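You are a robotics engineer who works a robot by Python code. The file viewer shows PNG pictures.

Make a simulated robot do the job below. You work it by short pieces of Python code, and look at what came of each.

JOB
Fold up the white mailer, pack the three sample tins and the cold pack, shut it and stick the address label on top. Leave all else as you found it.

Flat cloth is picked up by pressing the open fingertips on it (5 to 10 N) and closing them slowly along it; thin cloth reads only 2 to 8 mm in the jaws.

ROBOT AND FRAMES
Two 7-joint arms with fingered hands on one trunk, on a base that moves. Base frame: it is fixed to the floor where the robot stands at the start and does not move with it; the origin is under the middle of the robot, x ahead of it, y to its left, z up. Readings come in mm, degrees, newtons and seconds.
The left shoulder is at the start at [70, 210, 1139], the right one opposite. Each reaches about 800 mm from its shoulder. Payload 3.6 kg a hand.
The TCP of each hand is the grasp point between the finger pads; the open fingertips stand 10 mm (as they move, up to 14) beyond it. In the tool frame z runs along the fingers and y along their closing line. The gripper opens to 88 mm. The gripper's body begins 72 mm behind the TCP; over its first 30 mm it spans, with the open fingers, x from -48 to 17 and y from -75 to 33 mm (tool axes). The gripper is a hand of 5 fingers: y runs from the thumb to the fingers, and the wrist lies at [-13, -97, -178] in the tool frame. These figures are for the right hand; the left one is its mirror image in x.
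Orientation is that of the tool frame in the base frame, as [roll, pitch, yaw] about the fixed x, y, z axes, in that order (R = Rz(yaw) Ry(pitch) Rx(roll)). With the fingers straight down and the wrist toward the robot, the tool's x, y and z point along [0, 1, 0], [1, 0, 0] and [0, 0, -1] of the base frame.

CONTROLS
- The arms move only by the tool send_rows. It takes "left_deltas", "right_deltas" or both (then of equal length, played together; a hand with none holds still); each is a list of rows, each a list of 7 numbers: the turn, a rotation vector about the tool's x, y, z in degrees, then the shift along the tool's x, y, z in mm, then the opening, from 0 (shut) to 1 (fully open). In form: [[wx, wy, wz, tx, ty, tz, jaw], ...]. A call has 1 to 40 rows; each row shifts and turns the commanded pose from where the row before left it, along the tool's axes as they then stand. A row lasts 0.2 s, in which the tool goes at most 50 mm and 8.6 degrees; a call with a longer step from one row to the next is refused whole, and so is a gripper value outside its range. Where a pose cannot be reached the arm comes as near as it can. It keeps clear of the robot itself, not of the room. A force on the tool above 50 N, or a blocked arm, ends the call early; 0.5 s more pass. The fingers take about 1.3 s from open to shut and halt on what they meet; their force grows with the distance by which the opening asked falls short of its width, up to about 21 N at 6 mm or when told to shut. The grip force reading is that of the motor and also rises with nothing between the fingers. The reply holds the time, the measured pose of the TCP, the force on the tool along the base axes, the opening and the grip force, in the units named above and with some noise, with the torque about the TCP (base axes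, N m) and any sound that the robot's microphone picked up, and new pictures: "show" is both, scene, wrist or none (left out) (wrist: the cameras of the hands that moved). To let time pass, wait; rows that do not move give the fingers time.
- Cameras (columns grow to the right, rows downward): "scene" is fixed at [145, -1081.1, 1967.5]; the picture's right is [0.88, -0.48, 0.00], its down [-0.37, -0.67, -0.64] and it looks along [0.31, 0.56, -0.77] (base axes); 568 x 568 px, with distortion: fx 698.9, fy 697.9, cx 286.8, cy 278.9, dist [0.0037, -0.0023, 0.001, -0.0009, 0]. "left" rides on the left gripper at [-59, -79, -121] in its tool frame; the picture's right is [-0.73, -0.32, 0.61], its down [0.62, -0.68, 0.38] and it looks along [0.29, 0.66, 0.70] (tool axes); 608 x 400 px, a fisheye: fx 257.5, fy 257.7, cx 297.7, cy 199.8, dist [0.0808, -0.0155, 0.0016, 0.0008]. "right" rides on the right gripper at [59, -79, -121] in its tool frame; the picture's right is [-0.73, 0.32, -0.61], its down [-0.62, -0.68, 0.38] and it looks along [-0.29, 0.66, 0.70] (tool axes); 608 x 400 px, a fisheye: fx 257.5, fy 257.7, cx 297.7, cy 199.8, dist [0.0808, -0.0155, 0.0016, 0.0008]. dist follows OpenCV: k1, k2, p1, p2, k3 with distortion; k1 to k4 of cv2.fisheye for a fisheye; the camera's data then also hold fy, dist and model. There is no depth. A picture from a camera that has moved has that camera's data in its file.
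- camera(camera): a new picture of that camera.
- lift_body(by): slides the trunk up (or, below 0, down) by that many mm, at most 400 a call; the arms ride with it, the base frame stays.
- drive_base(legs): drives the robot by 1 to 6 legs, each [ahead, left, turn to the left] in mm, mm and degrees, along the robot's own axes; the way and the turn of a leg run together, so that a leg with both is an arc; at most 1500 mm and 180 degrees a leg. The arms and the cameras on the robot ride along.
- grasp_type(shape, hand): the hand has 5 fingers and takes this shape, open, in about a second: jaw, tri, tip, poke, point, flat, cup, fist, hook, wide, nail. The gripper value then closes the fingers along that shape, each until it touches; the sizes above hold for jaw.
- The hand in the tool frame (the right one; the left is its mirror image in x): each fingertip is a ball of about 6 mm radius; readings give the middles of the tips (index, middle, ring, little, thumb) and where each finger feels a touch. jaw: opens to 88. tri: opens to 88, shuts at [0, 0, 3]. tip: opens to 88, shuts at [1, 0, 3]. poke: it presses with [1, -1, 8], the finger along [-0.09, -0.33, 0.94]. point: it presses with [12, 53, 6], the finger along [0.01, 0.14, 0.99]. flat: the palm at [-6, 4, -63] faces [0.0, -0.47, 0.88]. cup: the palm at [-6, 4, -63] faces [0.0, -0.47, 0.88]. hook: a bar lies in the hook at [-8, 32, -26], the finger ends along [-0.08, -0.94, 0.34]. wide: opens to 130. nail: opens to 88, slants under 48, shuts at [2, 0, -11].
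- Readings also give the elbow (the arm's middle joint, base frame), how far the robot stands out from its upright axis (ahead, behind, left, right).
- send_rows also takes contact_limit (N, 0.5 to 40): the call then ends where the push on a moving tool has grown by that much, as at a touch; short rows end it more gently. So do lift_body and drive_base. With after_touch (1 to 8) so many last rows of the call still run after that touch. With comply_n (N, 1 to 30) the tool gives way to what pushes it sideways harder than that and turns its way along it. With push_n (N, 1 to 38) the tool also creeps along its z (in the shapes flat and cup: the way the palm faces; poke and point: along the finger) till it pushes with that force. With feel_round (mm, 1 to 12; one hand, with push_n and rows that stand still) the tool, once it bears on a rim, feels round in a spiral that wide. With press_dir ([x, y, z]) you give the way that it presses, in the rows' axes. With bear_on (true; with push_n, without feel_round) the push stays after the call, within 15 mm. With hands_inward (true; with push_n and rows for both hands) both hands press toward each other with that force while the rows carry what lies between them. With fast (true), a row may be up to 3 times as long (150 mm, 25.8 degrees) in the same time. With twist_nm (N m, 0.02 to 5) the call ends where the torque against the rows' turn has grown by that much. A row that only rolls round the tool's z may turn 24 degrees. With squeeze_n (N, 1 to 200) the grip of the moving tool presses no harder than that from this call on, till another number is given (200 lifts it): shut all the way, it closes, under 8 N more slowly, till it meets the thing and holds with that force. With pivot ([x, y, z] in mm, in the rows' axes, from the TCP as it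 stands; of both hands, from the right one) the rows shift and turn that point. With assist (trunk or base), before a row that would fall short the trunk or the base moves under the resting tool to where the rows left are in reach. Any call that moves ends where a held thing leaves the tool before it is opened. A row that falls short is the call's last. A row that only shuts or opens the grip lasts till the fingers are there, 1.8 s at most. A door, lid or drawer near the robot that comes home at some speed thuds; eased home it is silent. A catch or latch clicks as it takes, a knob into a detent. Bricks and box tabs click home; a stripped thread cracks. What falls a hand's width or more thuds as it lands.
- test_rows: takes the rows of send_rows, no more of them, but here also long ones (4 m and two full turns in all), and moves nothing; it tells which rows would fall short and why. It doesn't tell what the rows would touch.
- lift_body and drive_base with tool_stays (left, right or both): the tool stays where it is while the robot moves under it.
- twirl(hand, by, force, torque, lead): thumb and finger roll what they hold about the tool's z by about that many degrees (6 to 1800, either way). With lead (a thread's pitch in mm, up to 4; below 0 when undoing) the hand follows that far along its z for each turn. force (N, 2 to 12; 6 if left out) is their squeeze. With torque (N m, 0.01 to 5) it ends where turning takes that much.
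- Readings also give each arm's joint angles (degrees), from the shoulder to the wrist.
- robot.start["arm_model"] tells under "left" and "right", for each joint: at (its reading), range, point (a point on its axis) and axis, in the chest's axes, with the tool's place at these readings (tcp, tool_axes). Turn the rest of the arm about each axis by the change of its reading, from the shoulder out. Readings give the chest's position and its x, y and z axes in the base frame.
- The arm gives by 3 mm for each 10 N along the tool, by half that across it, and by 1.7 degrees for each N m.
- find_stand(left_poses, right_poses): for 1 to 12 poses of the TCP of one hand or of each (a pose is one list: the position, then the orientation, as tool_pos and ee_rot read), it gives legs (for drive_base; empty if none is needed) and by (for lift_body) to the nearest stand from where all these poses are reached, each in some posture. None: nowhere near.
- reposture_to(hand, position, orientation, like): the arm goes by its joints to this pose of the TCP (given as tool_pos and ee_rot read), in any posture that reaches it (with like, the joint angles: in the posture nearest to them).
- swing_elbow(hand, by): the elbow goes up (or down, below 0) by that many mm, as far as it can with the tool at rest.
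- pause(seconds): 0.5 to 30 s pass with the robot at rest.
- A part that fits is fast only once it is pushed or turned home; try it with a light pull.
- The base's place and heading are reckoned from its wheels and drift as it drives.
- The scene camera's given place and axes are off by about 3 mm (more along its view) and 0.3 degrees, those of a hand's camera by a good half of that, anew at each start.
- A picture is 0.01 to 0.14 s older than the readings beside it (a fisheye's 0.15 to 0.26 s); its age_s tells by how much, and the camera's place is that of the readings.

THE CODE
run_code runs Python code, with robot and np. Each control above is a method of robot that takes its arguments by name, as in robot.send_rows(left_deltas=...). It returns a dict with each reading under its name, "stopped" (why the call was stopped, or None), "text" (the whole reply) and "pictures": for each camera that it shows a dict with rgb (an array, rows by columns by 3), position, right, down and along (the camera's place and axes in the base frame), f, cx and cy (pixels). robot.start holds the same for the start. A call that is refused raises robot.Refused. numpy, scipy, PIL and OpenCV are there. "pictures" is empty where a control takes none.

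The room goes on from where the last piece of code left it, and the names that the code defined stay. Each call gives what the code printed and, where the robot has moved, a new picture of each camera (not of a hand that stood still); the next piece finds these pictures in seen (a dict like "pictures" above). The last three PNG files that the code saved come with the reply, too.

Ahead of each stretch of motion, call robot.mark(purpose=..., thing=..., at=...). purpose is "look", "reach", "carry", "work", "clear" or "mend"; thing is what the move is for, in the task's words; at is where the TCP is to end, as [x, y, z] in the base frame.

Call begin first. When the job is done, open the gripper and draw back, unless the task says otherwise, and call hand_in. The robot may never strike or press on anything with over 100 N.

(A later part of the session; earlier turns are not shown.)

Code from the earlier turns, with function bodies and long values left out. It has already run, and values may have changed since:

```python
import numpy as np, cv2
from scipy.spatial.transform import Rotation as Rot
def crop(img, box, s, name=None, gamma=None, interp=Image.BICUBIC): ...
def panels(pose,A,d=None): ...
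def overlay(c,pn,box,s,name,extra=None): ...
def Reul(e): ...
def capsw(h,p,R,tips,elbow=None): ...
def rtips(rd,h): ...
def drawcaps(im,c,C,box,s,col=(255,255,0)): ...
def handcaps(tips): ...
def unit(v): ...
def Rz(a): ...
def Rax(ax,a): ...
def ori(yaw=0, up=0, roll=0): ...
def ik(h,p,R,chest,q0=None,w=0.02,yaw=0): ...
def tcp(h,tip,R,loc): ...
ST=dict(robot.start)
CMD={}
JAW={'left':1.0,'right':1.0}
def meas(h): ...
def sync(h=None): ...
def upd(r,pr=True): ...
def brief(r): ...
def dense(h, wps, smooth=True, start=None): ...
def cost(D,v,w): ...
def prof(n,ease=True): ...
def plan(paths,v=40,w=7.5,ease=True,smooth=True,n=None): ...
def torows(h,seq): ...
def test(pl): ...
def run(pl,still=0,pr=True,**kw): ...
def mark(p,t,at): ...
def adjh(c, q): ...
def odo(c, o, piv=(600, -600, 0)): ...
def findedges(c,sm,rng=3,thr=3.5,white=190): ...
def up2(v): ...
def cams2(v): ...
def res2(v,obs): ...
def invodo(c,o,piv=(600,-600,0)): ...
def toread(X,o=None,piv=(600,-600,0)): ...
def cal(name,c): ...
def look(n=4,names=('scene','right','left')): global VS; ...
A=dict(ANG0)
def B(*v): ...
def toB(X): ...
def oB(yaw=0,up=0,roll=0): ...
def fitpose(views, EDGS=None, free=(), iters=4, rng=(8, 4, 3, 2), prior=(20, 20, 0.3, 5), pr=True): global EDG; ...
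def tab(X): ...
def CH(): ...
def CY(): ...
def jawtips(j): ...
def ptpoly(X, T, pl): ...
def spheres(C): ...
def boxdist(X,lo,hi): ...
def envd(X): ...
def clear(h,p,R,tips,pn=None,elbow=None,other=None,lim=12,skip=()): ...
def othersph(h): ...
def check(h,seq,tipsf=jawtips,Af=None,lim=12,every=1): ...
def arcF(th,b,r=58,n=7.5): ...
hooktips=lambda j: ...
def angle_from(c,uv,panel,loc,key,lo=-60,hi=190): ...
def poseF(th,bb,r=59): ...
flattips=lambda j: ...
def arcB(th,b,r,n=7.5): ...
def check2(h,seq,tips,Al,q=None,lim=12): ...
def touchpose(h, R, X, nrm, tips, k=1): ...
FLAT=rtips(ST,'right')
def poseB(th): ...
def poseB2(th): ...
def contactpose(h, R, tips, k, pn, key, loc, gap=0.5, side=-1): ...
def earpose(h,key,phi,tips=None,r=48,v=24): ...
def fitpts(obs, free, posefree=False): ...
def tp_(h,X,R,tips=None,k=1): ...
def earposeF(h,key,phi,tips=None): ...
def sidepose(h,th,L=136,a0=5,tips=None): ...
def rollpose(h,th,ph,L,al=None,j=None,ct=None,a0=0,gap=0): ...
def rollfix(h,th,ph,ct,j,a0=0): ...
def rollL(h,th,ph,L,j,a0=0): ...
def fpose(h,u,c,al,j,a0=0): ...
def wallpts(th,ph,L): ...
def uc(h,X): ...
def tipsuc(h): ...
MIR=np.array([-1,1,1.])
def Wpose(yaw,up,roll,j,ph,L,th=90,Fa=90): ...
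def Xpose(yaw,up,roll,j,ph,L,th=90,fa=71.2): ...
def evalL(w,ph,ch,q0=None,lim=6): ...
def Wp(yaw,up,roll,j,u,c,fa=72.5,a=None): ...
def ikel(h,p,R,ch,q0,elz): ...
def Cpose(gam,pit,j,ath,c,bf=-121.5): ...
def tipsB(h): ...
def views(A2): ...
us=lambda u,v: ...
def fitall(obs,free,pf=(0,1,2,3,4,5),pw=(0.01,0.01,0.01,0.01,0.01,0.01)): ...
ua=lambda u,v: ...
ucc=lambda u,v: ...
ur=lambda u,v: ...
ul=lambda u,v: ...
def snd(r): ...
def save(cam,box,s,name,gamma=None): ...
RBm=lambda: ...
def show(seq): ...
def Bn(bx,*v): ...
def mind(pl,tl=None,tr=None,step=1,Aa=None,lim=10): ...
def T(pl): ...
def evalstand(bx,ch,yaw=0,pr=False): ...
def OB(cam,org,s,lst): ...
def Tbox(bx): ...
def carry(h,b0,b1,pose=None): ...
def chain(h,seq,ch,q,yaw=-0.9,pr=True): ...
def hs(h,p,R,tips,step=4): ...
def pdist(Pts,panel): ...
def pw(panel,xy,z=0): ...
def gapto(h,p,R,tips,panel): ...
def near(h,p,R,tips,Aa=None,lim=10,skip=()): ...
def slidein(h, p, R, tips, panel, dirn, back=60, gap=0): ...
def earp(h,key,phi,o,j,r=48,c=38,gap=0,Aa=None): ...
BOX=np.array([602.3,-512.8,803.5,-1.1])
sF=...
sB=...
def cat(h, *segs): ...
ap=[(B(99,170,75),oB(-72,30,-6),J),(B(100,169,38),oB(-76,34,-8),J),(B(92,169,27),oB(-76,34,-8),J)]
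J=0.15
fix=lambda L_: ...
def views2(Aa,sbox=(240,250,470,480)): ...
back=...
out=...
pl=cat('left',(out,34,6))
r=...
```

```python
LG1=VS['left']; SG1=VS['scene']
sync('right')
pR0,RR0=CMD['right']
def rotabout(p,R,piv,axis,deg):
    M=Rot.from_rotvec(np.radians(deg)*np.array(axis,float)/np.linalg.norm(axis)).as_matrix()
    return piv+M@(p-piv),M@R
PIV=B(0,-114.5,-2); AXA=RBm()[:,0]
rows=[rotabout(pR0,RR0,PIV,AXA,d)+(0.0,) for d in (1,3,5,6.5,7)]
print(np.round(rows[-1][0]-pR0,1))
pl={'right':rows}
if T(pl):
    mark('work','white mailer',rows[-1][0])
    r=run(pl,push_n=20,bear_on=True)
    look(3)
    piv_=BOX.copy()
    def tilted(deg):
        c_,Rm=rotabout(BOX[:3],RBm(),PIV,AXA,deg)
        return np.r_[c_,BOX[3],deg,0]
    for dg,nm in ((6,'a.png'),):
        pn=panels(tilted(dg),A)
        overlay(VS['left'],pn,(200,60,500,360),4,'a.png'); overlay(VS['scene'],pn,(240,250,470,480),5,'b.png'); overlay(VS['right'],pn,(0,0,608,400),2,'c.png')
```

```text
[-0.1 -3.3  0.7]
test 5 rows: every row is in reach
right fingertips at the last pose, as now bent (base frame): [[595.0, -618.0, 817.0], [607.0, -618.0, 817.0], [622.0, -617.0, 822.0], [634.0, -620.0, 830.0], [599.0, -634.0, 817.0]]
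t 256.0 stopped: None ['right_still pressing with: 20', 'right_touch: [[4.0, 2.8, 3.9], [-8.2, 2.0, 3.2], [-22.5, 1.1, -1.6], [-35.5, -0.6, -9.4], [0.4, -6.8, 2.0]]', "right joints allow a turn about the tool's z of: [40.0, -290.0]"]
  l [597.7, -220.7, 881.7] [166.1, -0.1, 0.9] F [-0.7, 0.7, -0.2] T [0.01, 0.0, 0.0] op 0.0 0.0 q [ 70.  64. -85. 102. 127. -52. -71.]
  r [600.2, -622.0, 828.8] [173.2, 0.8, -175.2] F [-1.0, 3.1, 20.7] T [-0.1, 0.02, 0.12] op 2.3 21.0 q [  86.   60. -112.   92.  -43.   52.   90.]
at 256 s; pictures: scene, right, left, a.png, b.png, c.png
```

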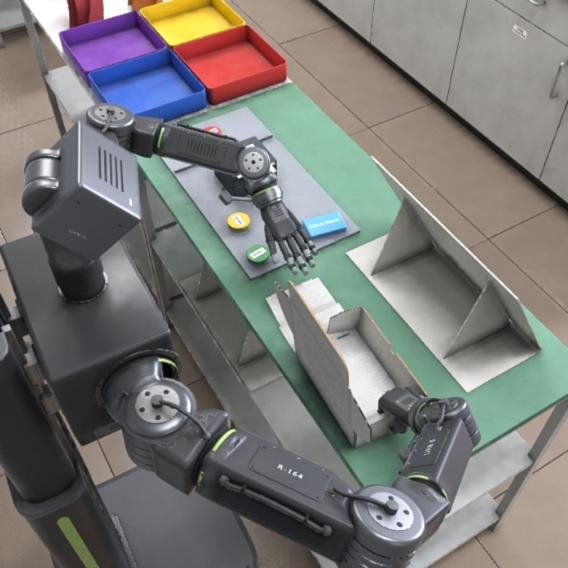

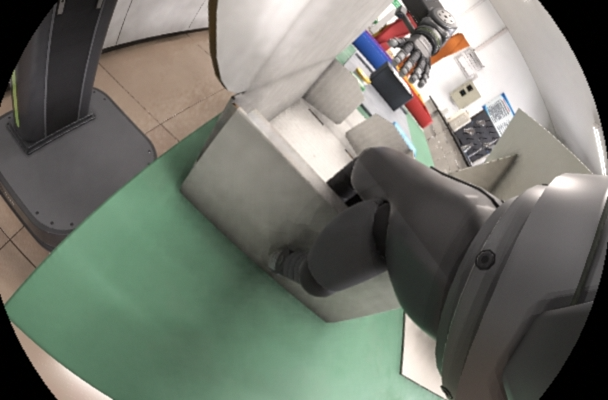

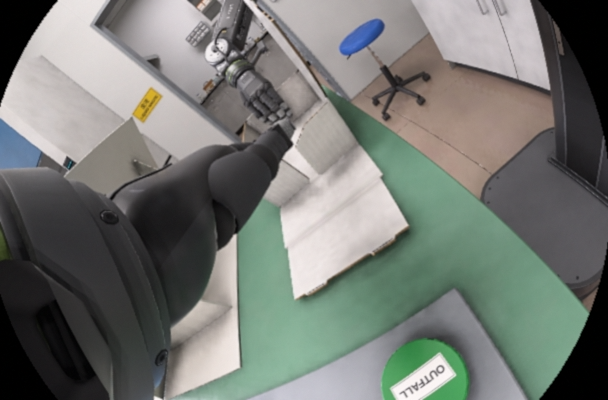

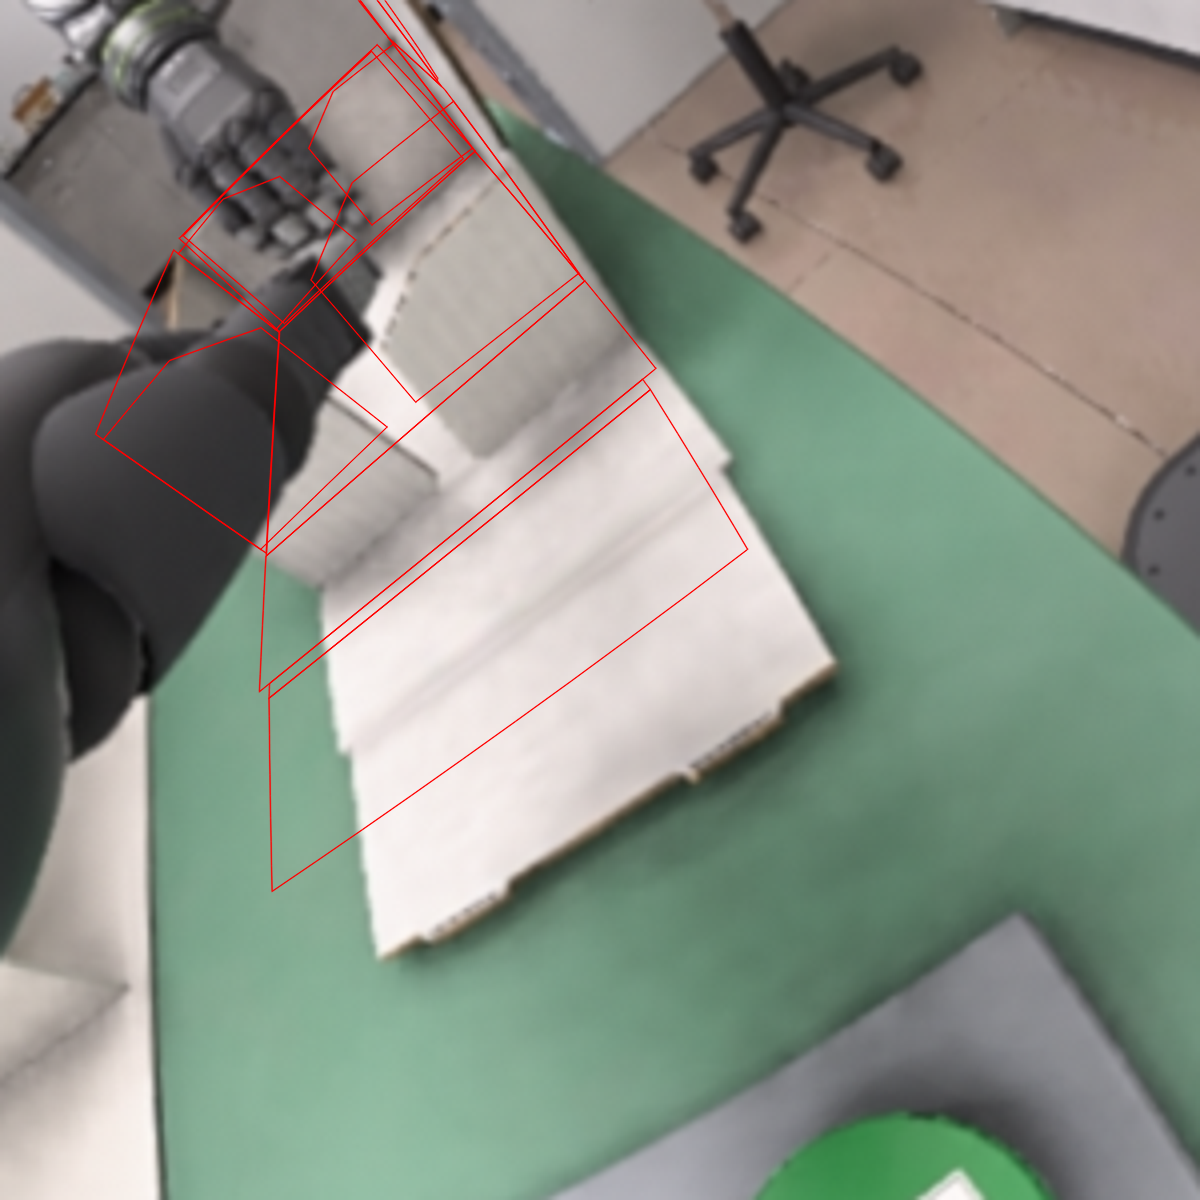

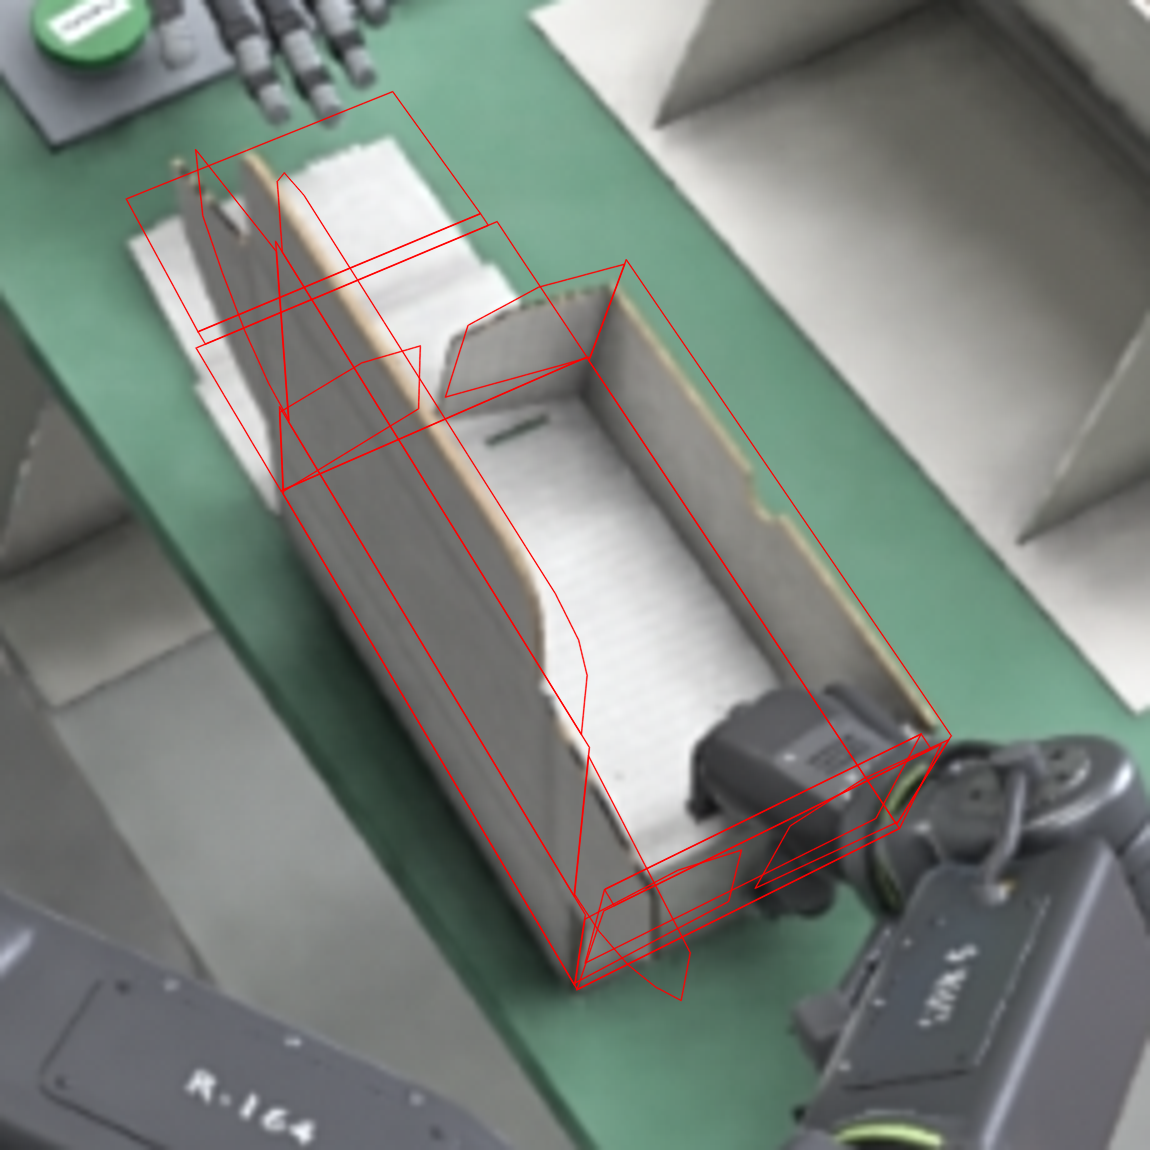

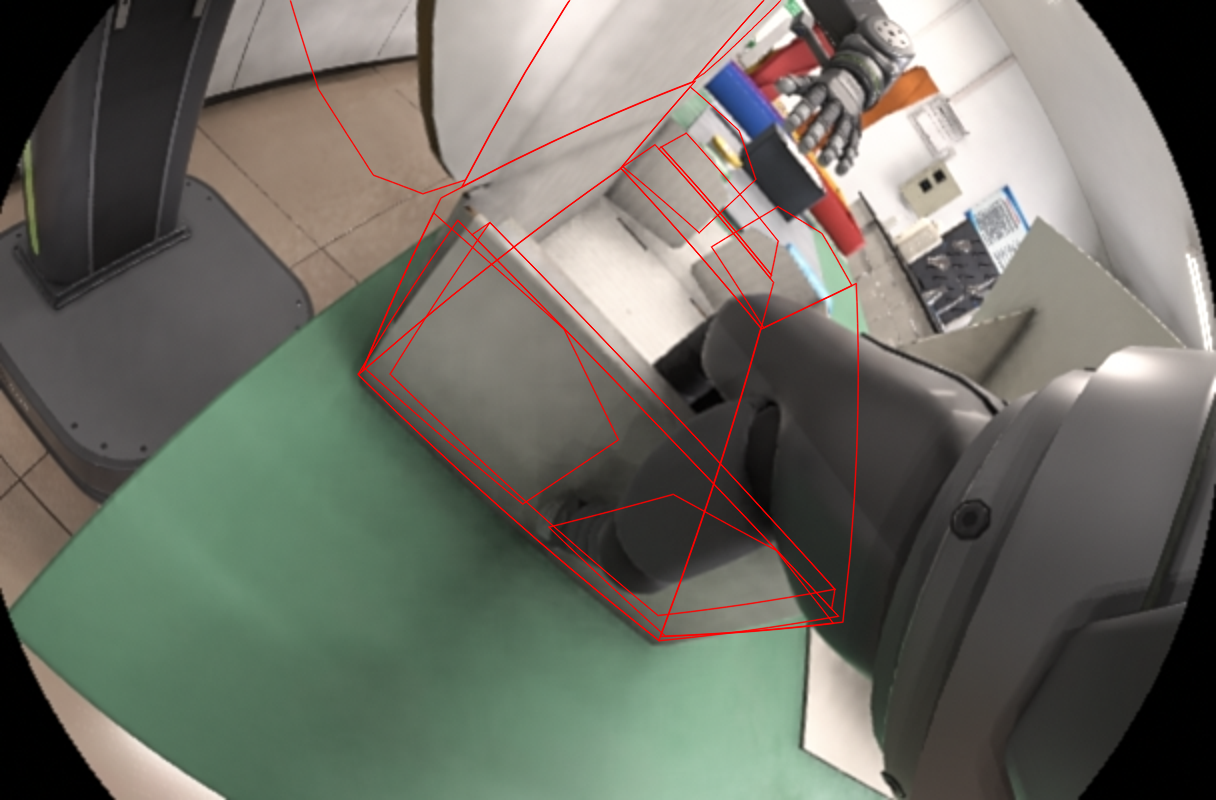

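```python
print(ST['left_fingertips'],ST['right_fingertips'])
pR1,RR1=meas('right')
tp=np.array(ST['right_fingertips'])
pn=panels(BOX,A)
for d in (0,4,8,12):
    p_,R_=rotabout(pR1,RR1,B(0,-114.5,-2),AXA,d)
    C_,r_,n_=hs('right',p_,R_,tp)
    o={}
    for k in ('sR','iR','oR'):
        dd=pdist(C_,pn[k])[0]-r_-0.9
        for nm in ('palm','f0','f1','f2','f3','th'):
            o[nm]=min(o.get(nm,99),dd[(n_==nm)&(toB(C_)[:,2]>55)].min())
    print(d,{k:round(v,1) for k,v in o.items()})
crop(VS['right']['rgb'],(170,80,430,330),4,'a.png')
```

```text
[[-8.6, 78.3, -16.6], [8.8, 87.2, -12.2], [27.3, 81.9, -19.6], [46.3, 62.3, -29.7], [-34.6, 46.2, -40.5]] [[4.0, 6.2, 3.9], [-7.6, 5.2, 2.8], [-23.3, 4.7, 0.4], [-36.1, 2.9, -9.0], [0.9, -10.4, 1.9]]
0 {'palm': np.float64(1.3), 'f0': np.float64(6.2), 'f1': np.float64(12.6), 'f2': np.float64(12.9), 'f3': np.float64(7.3), 'th': np.float64(6.0)}
4 {'palm': np.float64(1.8), 'f0': np.float64(1.3), 'f1': np.float64(7.9), 'f2': np.float64(8.2), 'f3': np.float64(2.8), 'th': np.float64(10.5)}
8 {'palm': np.float64(2.4), 'f0': np.float64(-3.3), 'f1': np.float64(3.2), 'f2': np.float64(3.7), 'f3': np.float64(-1.9), 'th': np.float64(15.0)}
12 {'palm': np.float64(4.7), 'f0': np.float64(-7.0), 'f1': np.float64(-1.2), 'f2': np.float64(-0.7), 'f3': np.float64(-5.9), 'th': np.float64(19.3)}
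at 256 s; pictures: a.png
```

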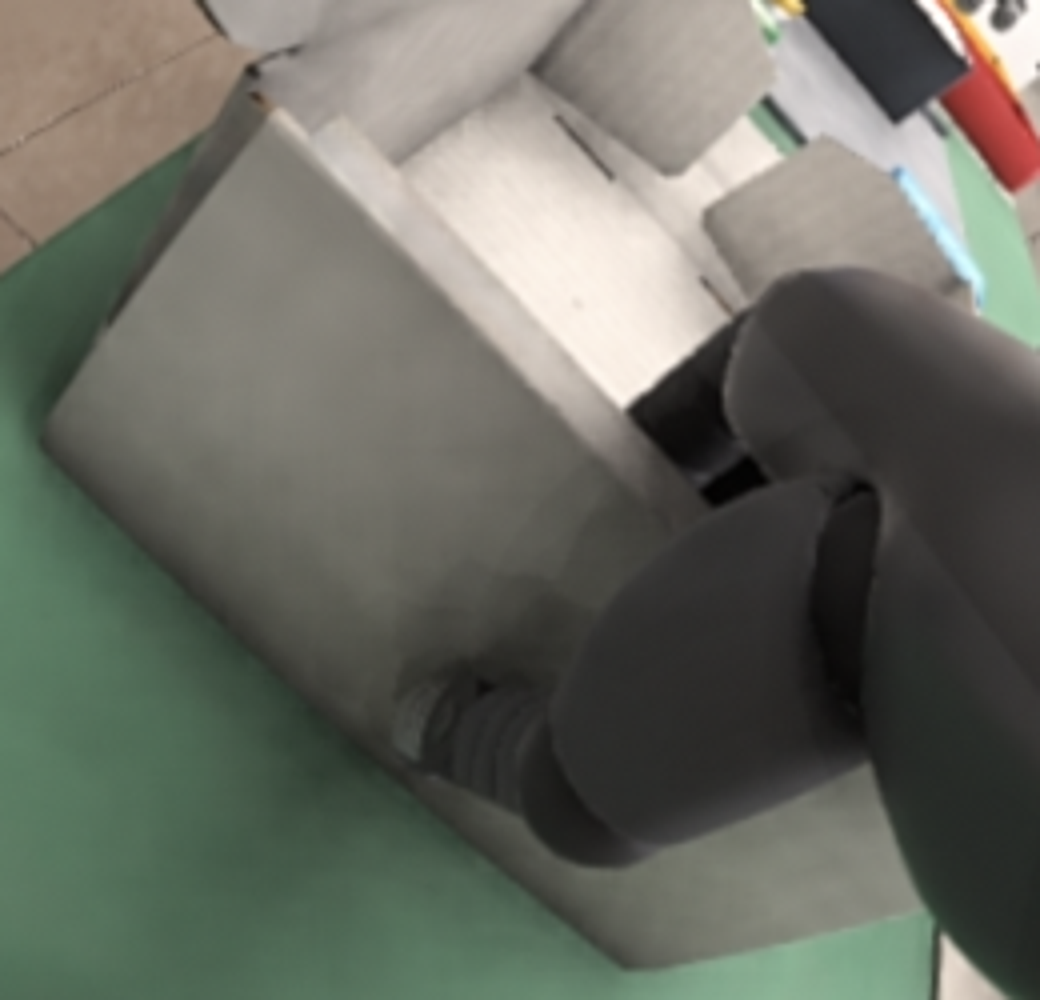

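```python
sync('right'); JAW['right']=0.0
pR1,RR1=CMD['right']
rows=[]
for d in (1.5,4.5,7.5,10,11.5,12):
    p_,R_=rotabout(pR1,RR1,PIV,AXA,d); rows.append((p_-RBm()[:,1]*1.5*d/12,R_,0.0))
pl={'right':rows}
if T(pl):
    mark('work','white mailer',rows[-1][0])
    r=run(pl,push_n=16,bear_on=True)
    look(3)
    pn=panels(tilted(6),A)
    overlay(VS['left'],pn,(200,60,500,360),4,'a.png'); overlay(VS['scene'],pn,(240,250,470,480),5,'b.png'); overlay(VS['right'],pn,(0,0,608,400),2,'c.png')
```

```text
test 6 rows: every row is in reach
right fingertips at the last pose, as now bent (base frame): [[595.0, -624.0, 818.0], [607.0, -624.0, 819.0], [622.0, -624.0, 822.0], [635.0, -628.0, 831.0], [599.0, -639.0, 815.0]]
t 257.6 stopped: None ['right_still pressing with: 16', 'right_touch: [[3.7, 4.0, 3.4], [-8.3, 1.6, 3.6], [-21.7, 0.9, 0.0], [-37.1, 0.1, -10.4], [0.6, -6.5, 2.1]]', "right joints allow a turn about the tool's z of: [60.0, -290.0]"]
  l [597.9, -221.1, 881.7] [166.2, -0.1, 0.9] F [0.3, 0.3, 0.4] T [-0.02, -0.01, 0.01] op 0.0 0.1 q [ 70.  64. -85. 102. 127. -52. -71.]
  r [598.8, -630.0, 827.8] [161.0, 2.1, -175.2] F [1.3, 1.5, 19.1] T [-0.01, -0.1, 0.14] op 2.6 21.5 q [  77.   61. -105.   86.  -29.   58.   75.]
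at 258 s; pictures: scene, right, a.png, b.png, c.png
```

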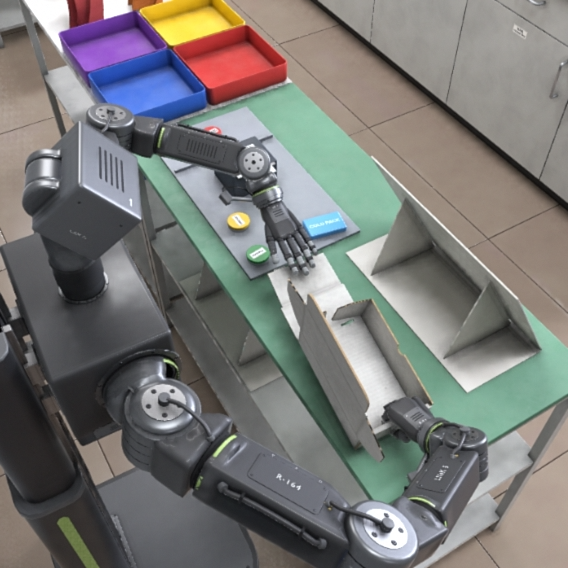

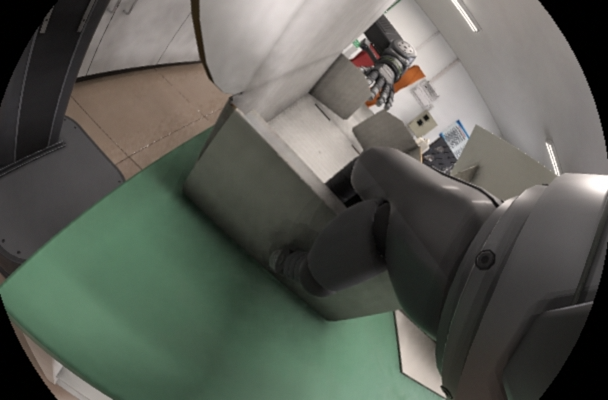

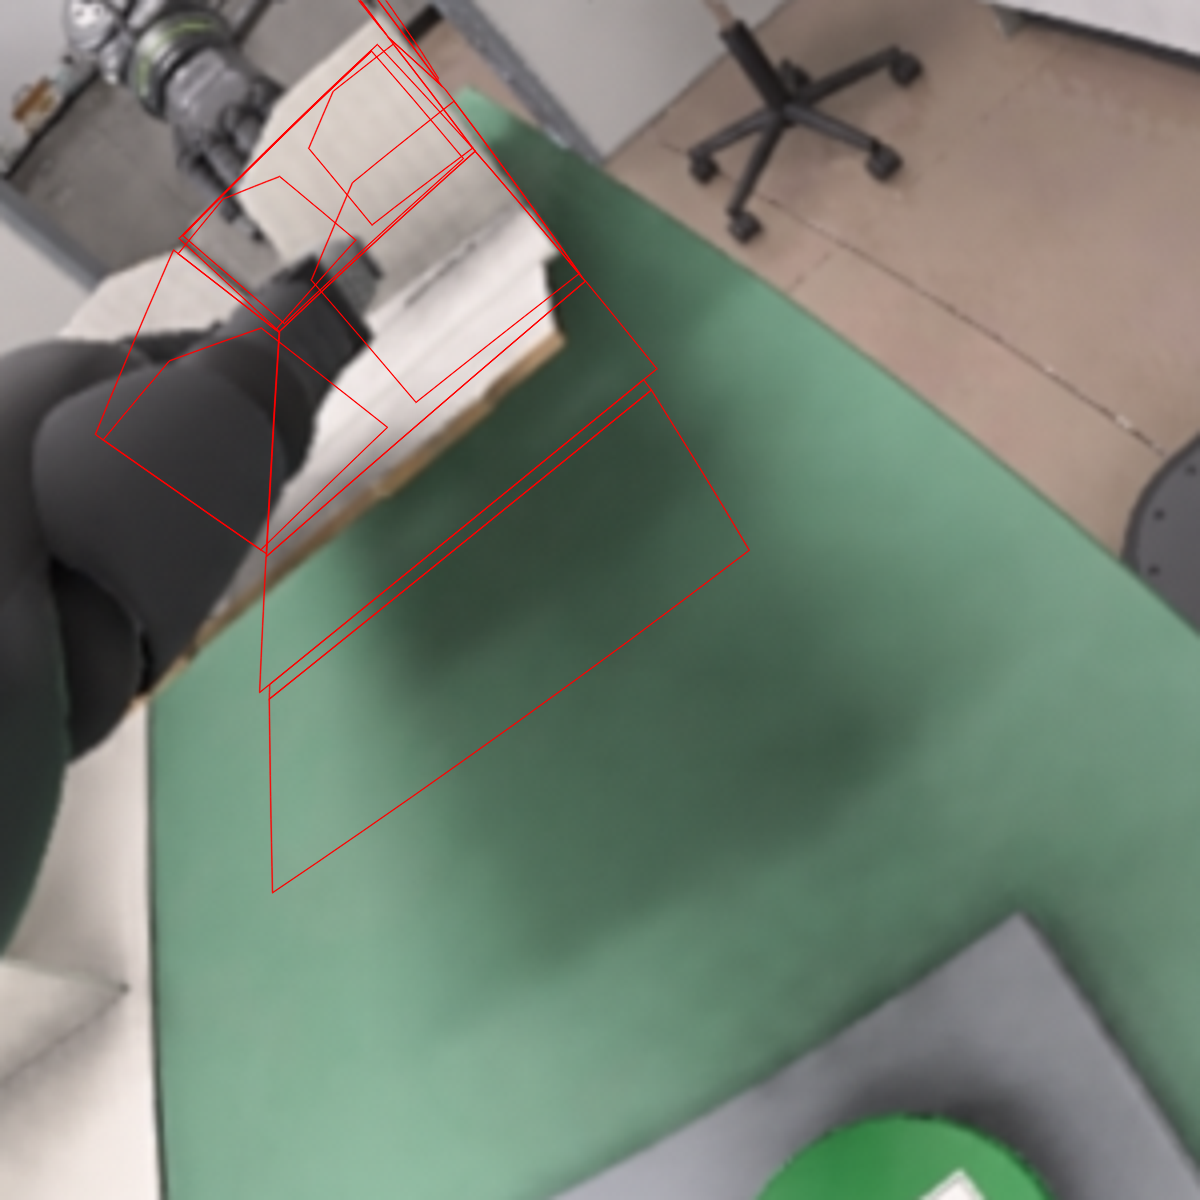

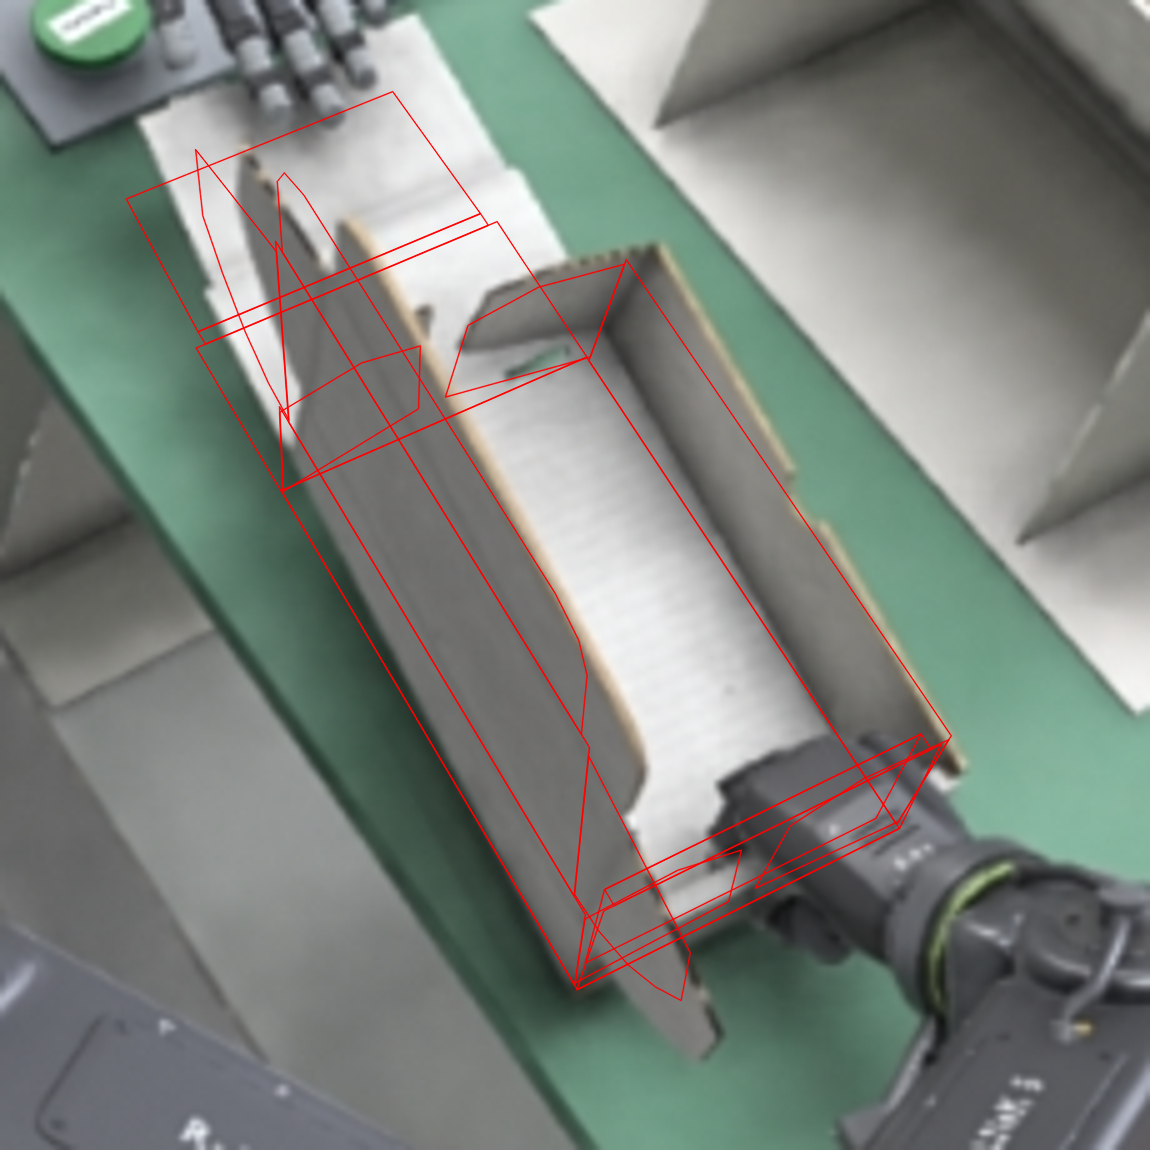

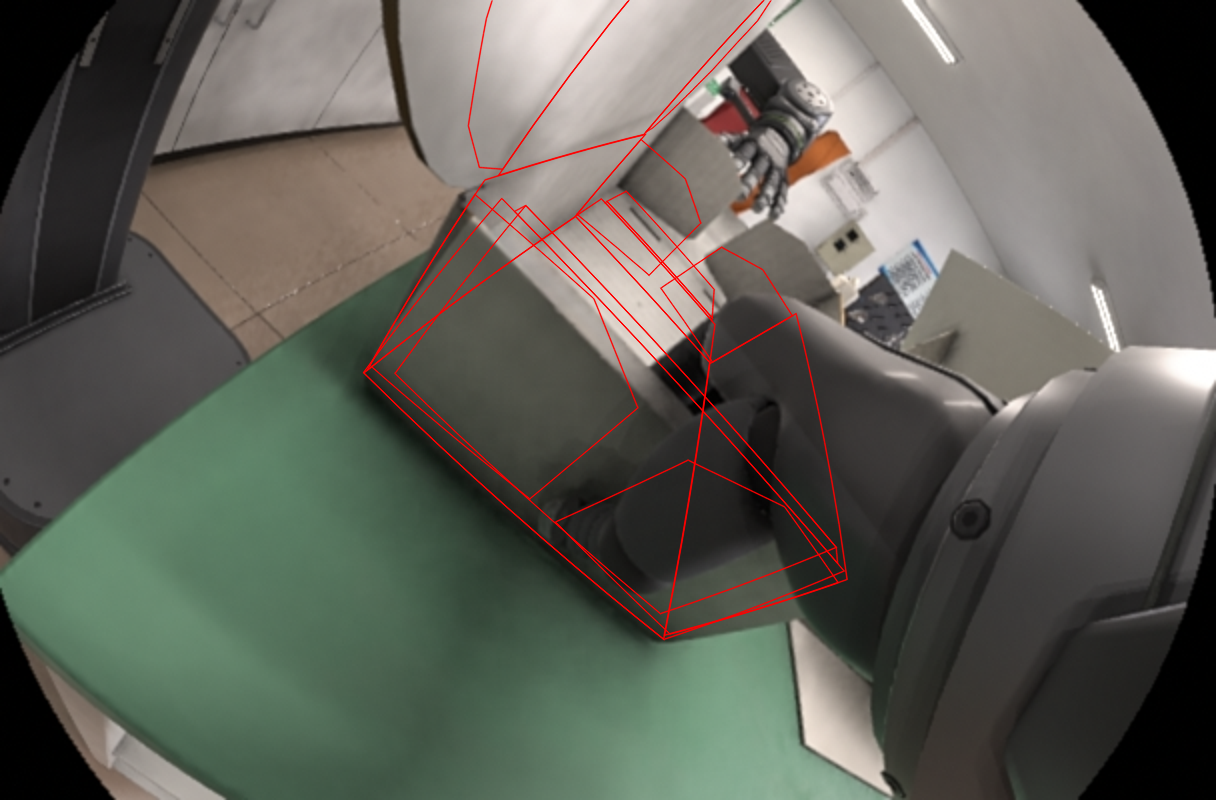

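```python
obs=OB('scene',(240,250),5,[((139,120),'iL',(-63.1,263.4)),((418,14),'iL',(63.1,263.4)),((507,374),'base',(22,108.9)),((570,349),'base',(50,108.9)),((518,168),'oL',(70,186.6)),((205,290),'oL',(-70,186.6)),((250,155),'dL',(-246.4,167.8)),((722,1036),'dR',(-246.4,-167.8)),((660,243),'F',(141.1,112))])
obs+=OB('left',(200,60),4,[((562,338),'iL',(-63.1,263.4)),((556,257),'oL',(-70,186.6)),((406,304),'base',(-22,108.9)),((476,243),'base',(-50,108.9))])
obs+=OB('right',(0,0),2,[((370,370),'base',(-69.9,-113.8)),((660,638),'base',(69.9,-113.8)),((632,205),'base',(-50,108.9)),((661,241),'base',(-22,108.9)),((472,218),'oR',(-70,-186.6))])
keepB=BOX.copy()
bT,aT=fitall(obs,dict(oL=0,oR=90,lid=-1))
pn=panels(bT,dict(A,oL=aT['oL']))
print(toB(pw(pn['iL'],(0,263.4))), toB(pw(pn['iL'],(0,193))), toB(pw(pn['base'],(0,-113.8))))
print(tipsB('left'))
overlay(VS['left'],pn,(200,60,500,360),4,'a.png'); overlay(VS['scene'],pn,(240,250,470,480),5,'b.png')
```

```text
[ 602.9 -515.7  830.3   -1.6   14.8    0.1] {'oL': 0.0, 'oR': 89.7, 'lid': -0.7} res [-0.1  0.8 -0.6  0.7 -0.5 -0.3 -0.8 -0.6 -0.1 -0.5  0.5  0.2 -1.2 -2.1  0.5  0.2 -0.2 -0.7 -1.1  0.6 -1.9 -1.4 -1.1  0.4 -1.3  0.5 -1.6  0.8 -0.5  0.3 -0.8
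  0.9 -0.7  0.1 -0.2 -0.4]
[  3.  251.7  94.3] [  2.4 183.6  76.3] [  -0.3 -112.9   -2.3]
[[-16.1 219.2 113. ]
 [  0.9 210.5 112.7]
 [ 19.8 217.7 116.8]
 [ 38.1 239.8 122. ]
 [-43.4 255.2 128.5]]
at 258 s; pictures: a.png, b.png
```

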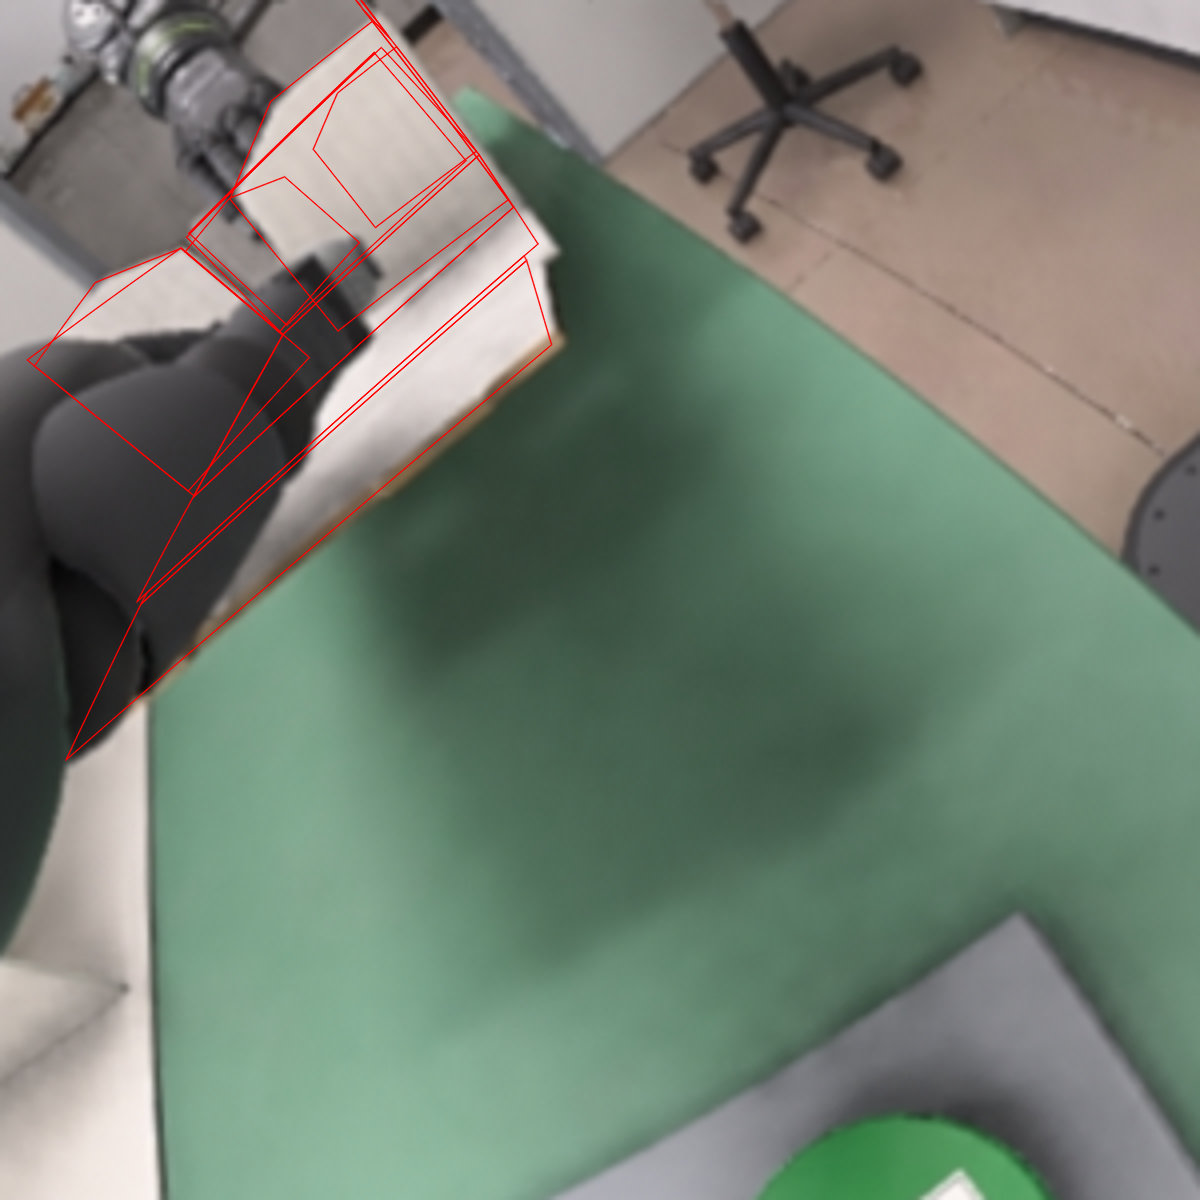

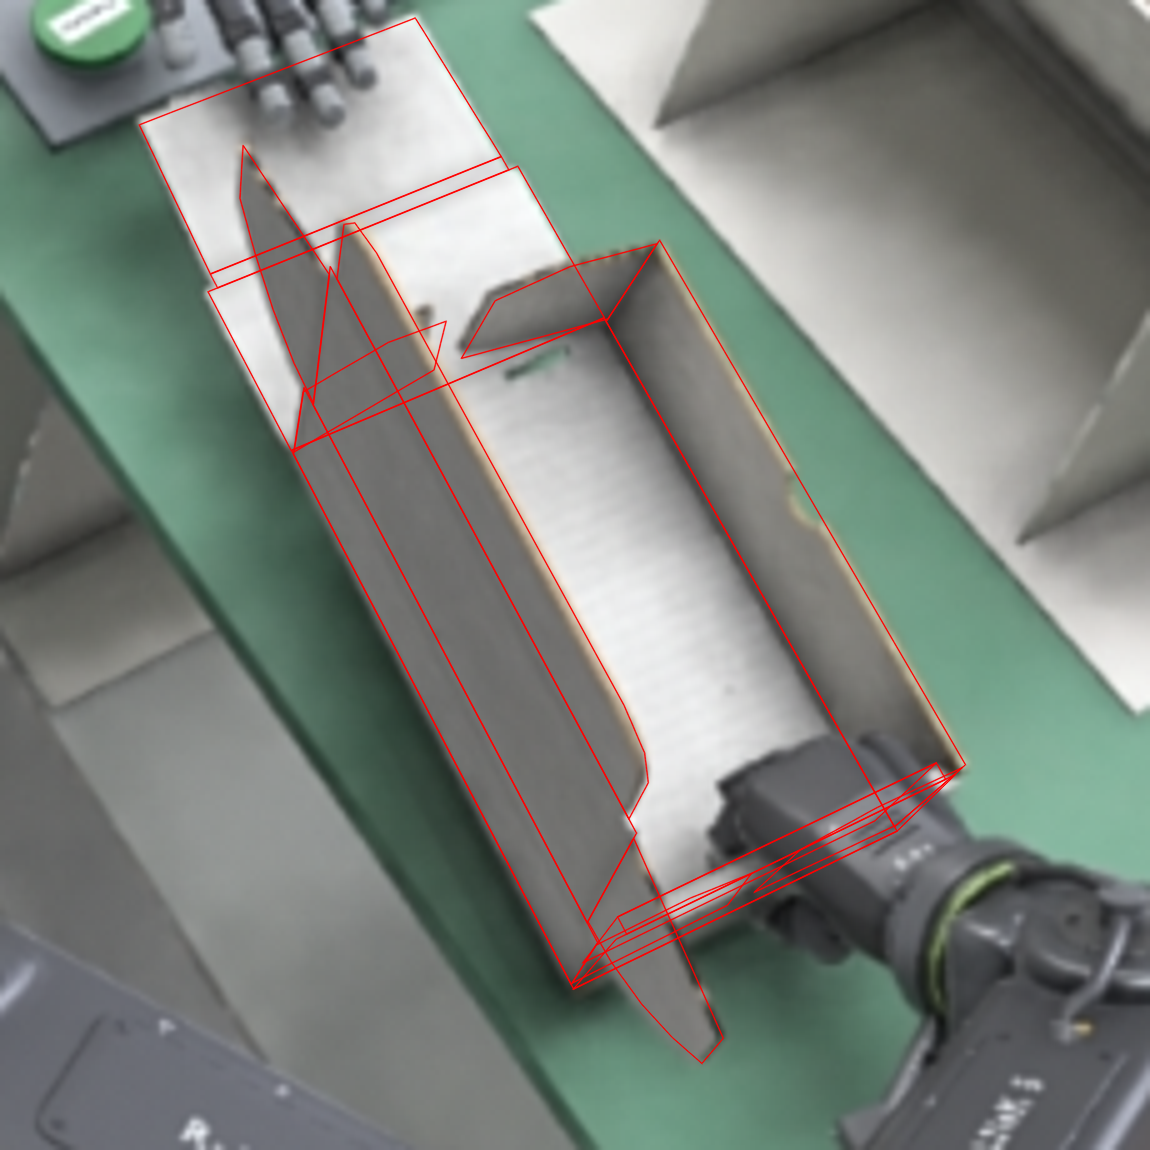

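```python
FL2=np.array(ST['left_fingertips'])*MIR   # as right-hand convention
print(FLAT[1],FL2[1])
TIPL=np.array(ST['left_fingertips'][1])
def tippose(h,tipl,v,o,j):
    R=oB(*o); return (B(*v)-R@tipl,R,j)
sync('left'); JF=0.15; JAW['left']=JF
wp=[tippose('left',TIPL,v,o,JF) for v,o in [((2,255,116),(-88,15,0)),((2,275,100),(-88,17,0)),((2,272,72),(-88,20,0)),((2,248,65),(-88,21,0)),((2,222,68),(-88,22,0))]]
pl=cat('left',(wp,26,6))
pnT=panels(bT,A)
for e in pl['left']:
    C_,r_,n_=hs('left',e[0],e[1],FL2)
    d=pdist(C_,pnT['iL'])[0]-r_-0.9; z=C_[:,2]-r_
    print(np.round(toB(e[0]+e[1]@TIPL)),'flap %.0f %s'%(d.min(),n_[d.argmin()]),'low %.0f %s'%(z.min()-801,n_[z.argmin()]))
print(np.round(capsw('left',np.zeros(3),np.eye(3),FL2)[6][1]))
print(T(pl))
```

```text
[ -8.7  88.8 -16.8] [ -8.1  87.3 -14.1]
[  1. 220. 114.] flap 18 t0 low 110 t1
[  2. 239. 115.] flap 15 t0 low 112 t1
[  2. 264. 113.] flap 16 t1 low 110 t0
[  2. 275.  94.] flap 17 t1 low 90 t0
[  2. 272.  72.] flap 23 t1 low 68 t0
[  2. 249.  65.] flap 14 f2 low 61 t0
[  2. 231.  66.] flap 3 f2 low 62 t0
[  2. 222.  68.] flap -2 f2 low 63 t0
[  8.  87. -14.]
test 8 rows: every row is in reach
left fingertips at the last pose, as now bent (base frame): [[593.0, -281.0, 872.0], [611.0, -290.0, 872.0], [629.0, -283.0, 876.0], [648.0, -261.0, 878.0], [568.0, -244.0, 881.0]]
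True
at 258 s; pictures: scene
```

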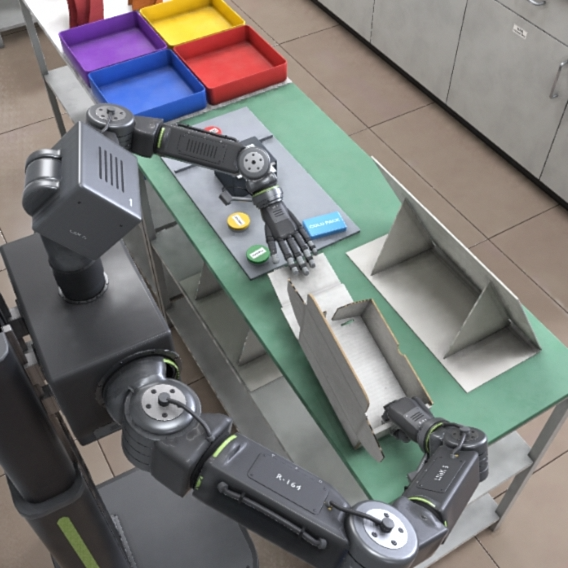

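```python
wp=[tippose('left',TIPL,v,o,JF) for v,o in [((2,255,116),(-88,15,0)),((2,276,100),(-88,18,0)),((2,273,70),(-88,22,0)),((2,248,61),(-88,24,0)),((2,224,63),(-88,26,0))]]
pl=cat('left',(wp,22,6))
if T(pl):
    mark('reach','left side wall of the white mailer',wp[-1][0])
    r=run(pl)
    print(tipsB('left'))
    sync('right'); JAW['right']=0.0
    pR2,RR2=CMD['right']
    rows=[]
    for d in (1.5,5,9,13,17,20,21.5,22):
        p_,R_=rotabout(pR2,RR2,PIV,AXA,-d); rows.append((p_+RBm()[:,1]*0.5*d/22,R_,0.0))
    print(rows[-1][0],pR0)
    mark('work','white mailer',rows[-1][0])
    r=run({'right':rows},push_n=20,bear_on=True)
    look(2); views2({'oL':30,'sL':2,'iL':2})
```

```text
test 10 rows: every row is in reach
left fingertips at the last pose, as now bent (base frame): [[593.0, -279.0, 866.0], [611.0, -288.0, 867.0], [629.0, -281.0, 870.0], [648.0, -259.0, 871.0], [568.0, -242.0, 873.0]]
t 260.7 stopped: None ['right_still pressing with: 16', 'right_touch: [[3.9, 3.9, 3.7], [-8.0, 1.4, 3.1], [-21.8, 1.1, -1.2], [-35.7, 0.0, -10.2], [0.7, -5.6, 2.5]]', "left joints allow a turn about the tool's z of: [100.0, -50.0]"]
  l [602.9, -217.6, 818.2] [153.8, -0.2, 1.0] F [-0.9, 0.1, -0.6] T [-0.01, -0.02, 0.01] op 0.0 0.1 q [ 56.  60. -81.  89. 144. -53. -97.]
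  r [598.6, -630.1, 827.8] [160.9, 2.0, -175.3] F [1.0, 1.1, 17.6] T [0.0, -0.07, 0.12] op 2.6 21.0 q [  77.   62. -105.   86.  -30.   58.   75.]
   err left [ 3.5 -0.9  2.6] 0.3 deg
[[-11.5 232.   64.1]
 [  6.5 222.6  65.2]
 [ 24.4 231.4  68.5]
 [ 42.6 254.1  69. ]
 [-39.  270.3  71.3]]
[ 598.8 -619.5  827. ] [ 599.2 -619.7  828.4]
t 262.9 stopped: None ['left_touch: [-, [5.3, 92.9, -22.1], -, -, -]', 'right_still pressing with: 20', 'right_touch: [[4.6, 1.5, 4.2], [-7.2, -1.4, 3.2], -, -, [1.2, -10.2, 2.2]]', "right joints allow a turn about the tool's z of: [30.0, -90.0]"]
  l [603.0, -218.0, 817.8] [154.0, -0.2, 1.1] F [-0.2, 0.8, -1.0] T [0.05, 0.02, -0.01] op 0.0 0.0 q [ 56.  60. -81.  89. 144. -53. -97.]
  r [600.0, -620.6, 824.6] [-177.2, -0.6, -175.4] F [-0.6, -7.1, 18.2] T [-0.03, 0.0, -0.04] op 2.6 21.1 q [  92.   57. -117.   96.  -55.   50.  104.]
at 263 s; pictures: scene, right, left, a.png, b.png, c.png
```

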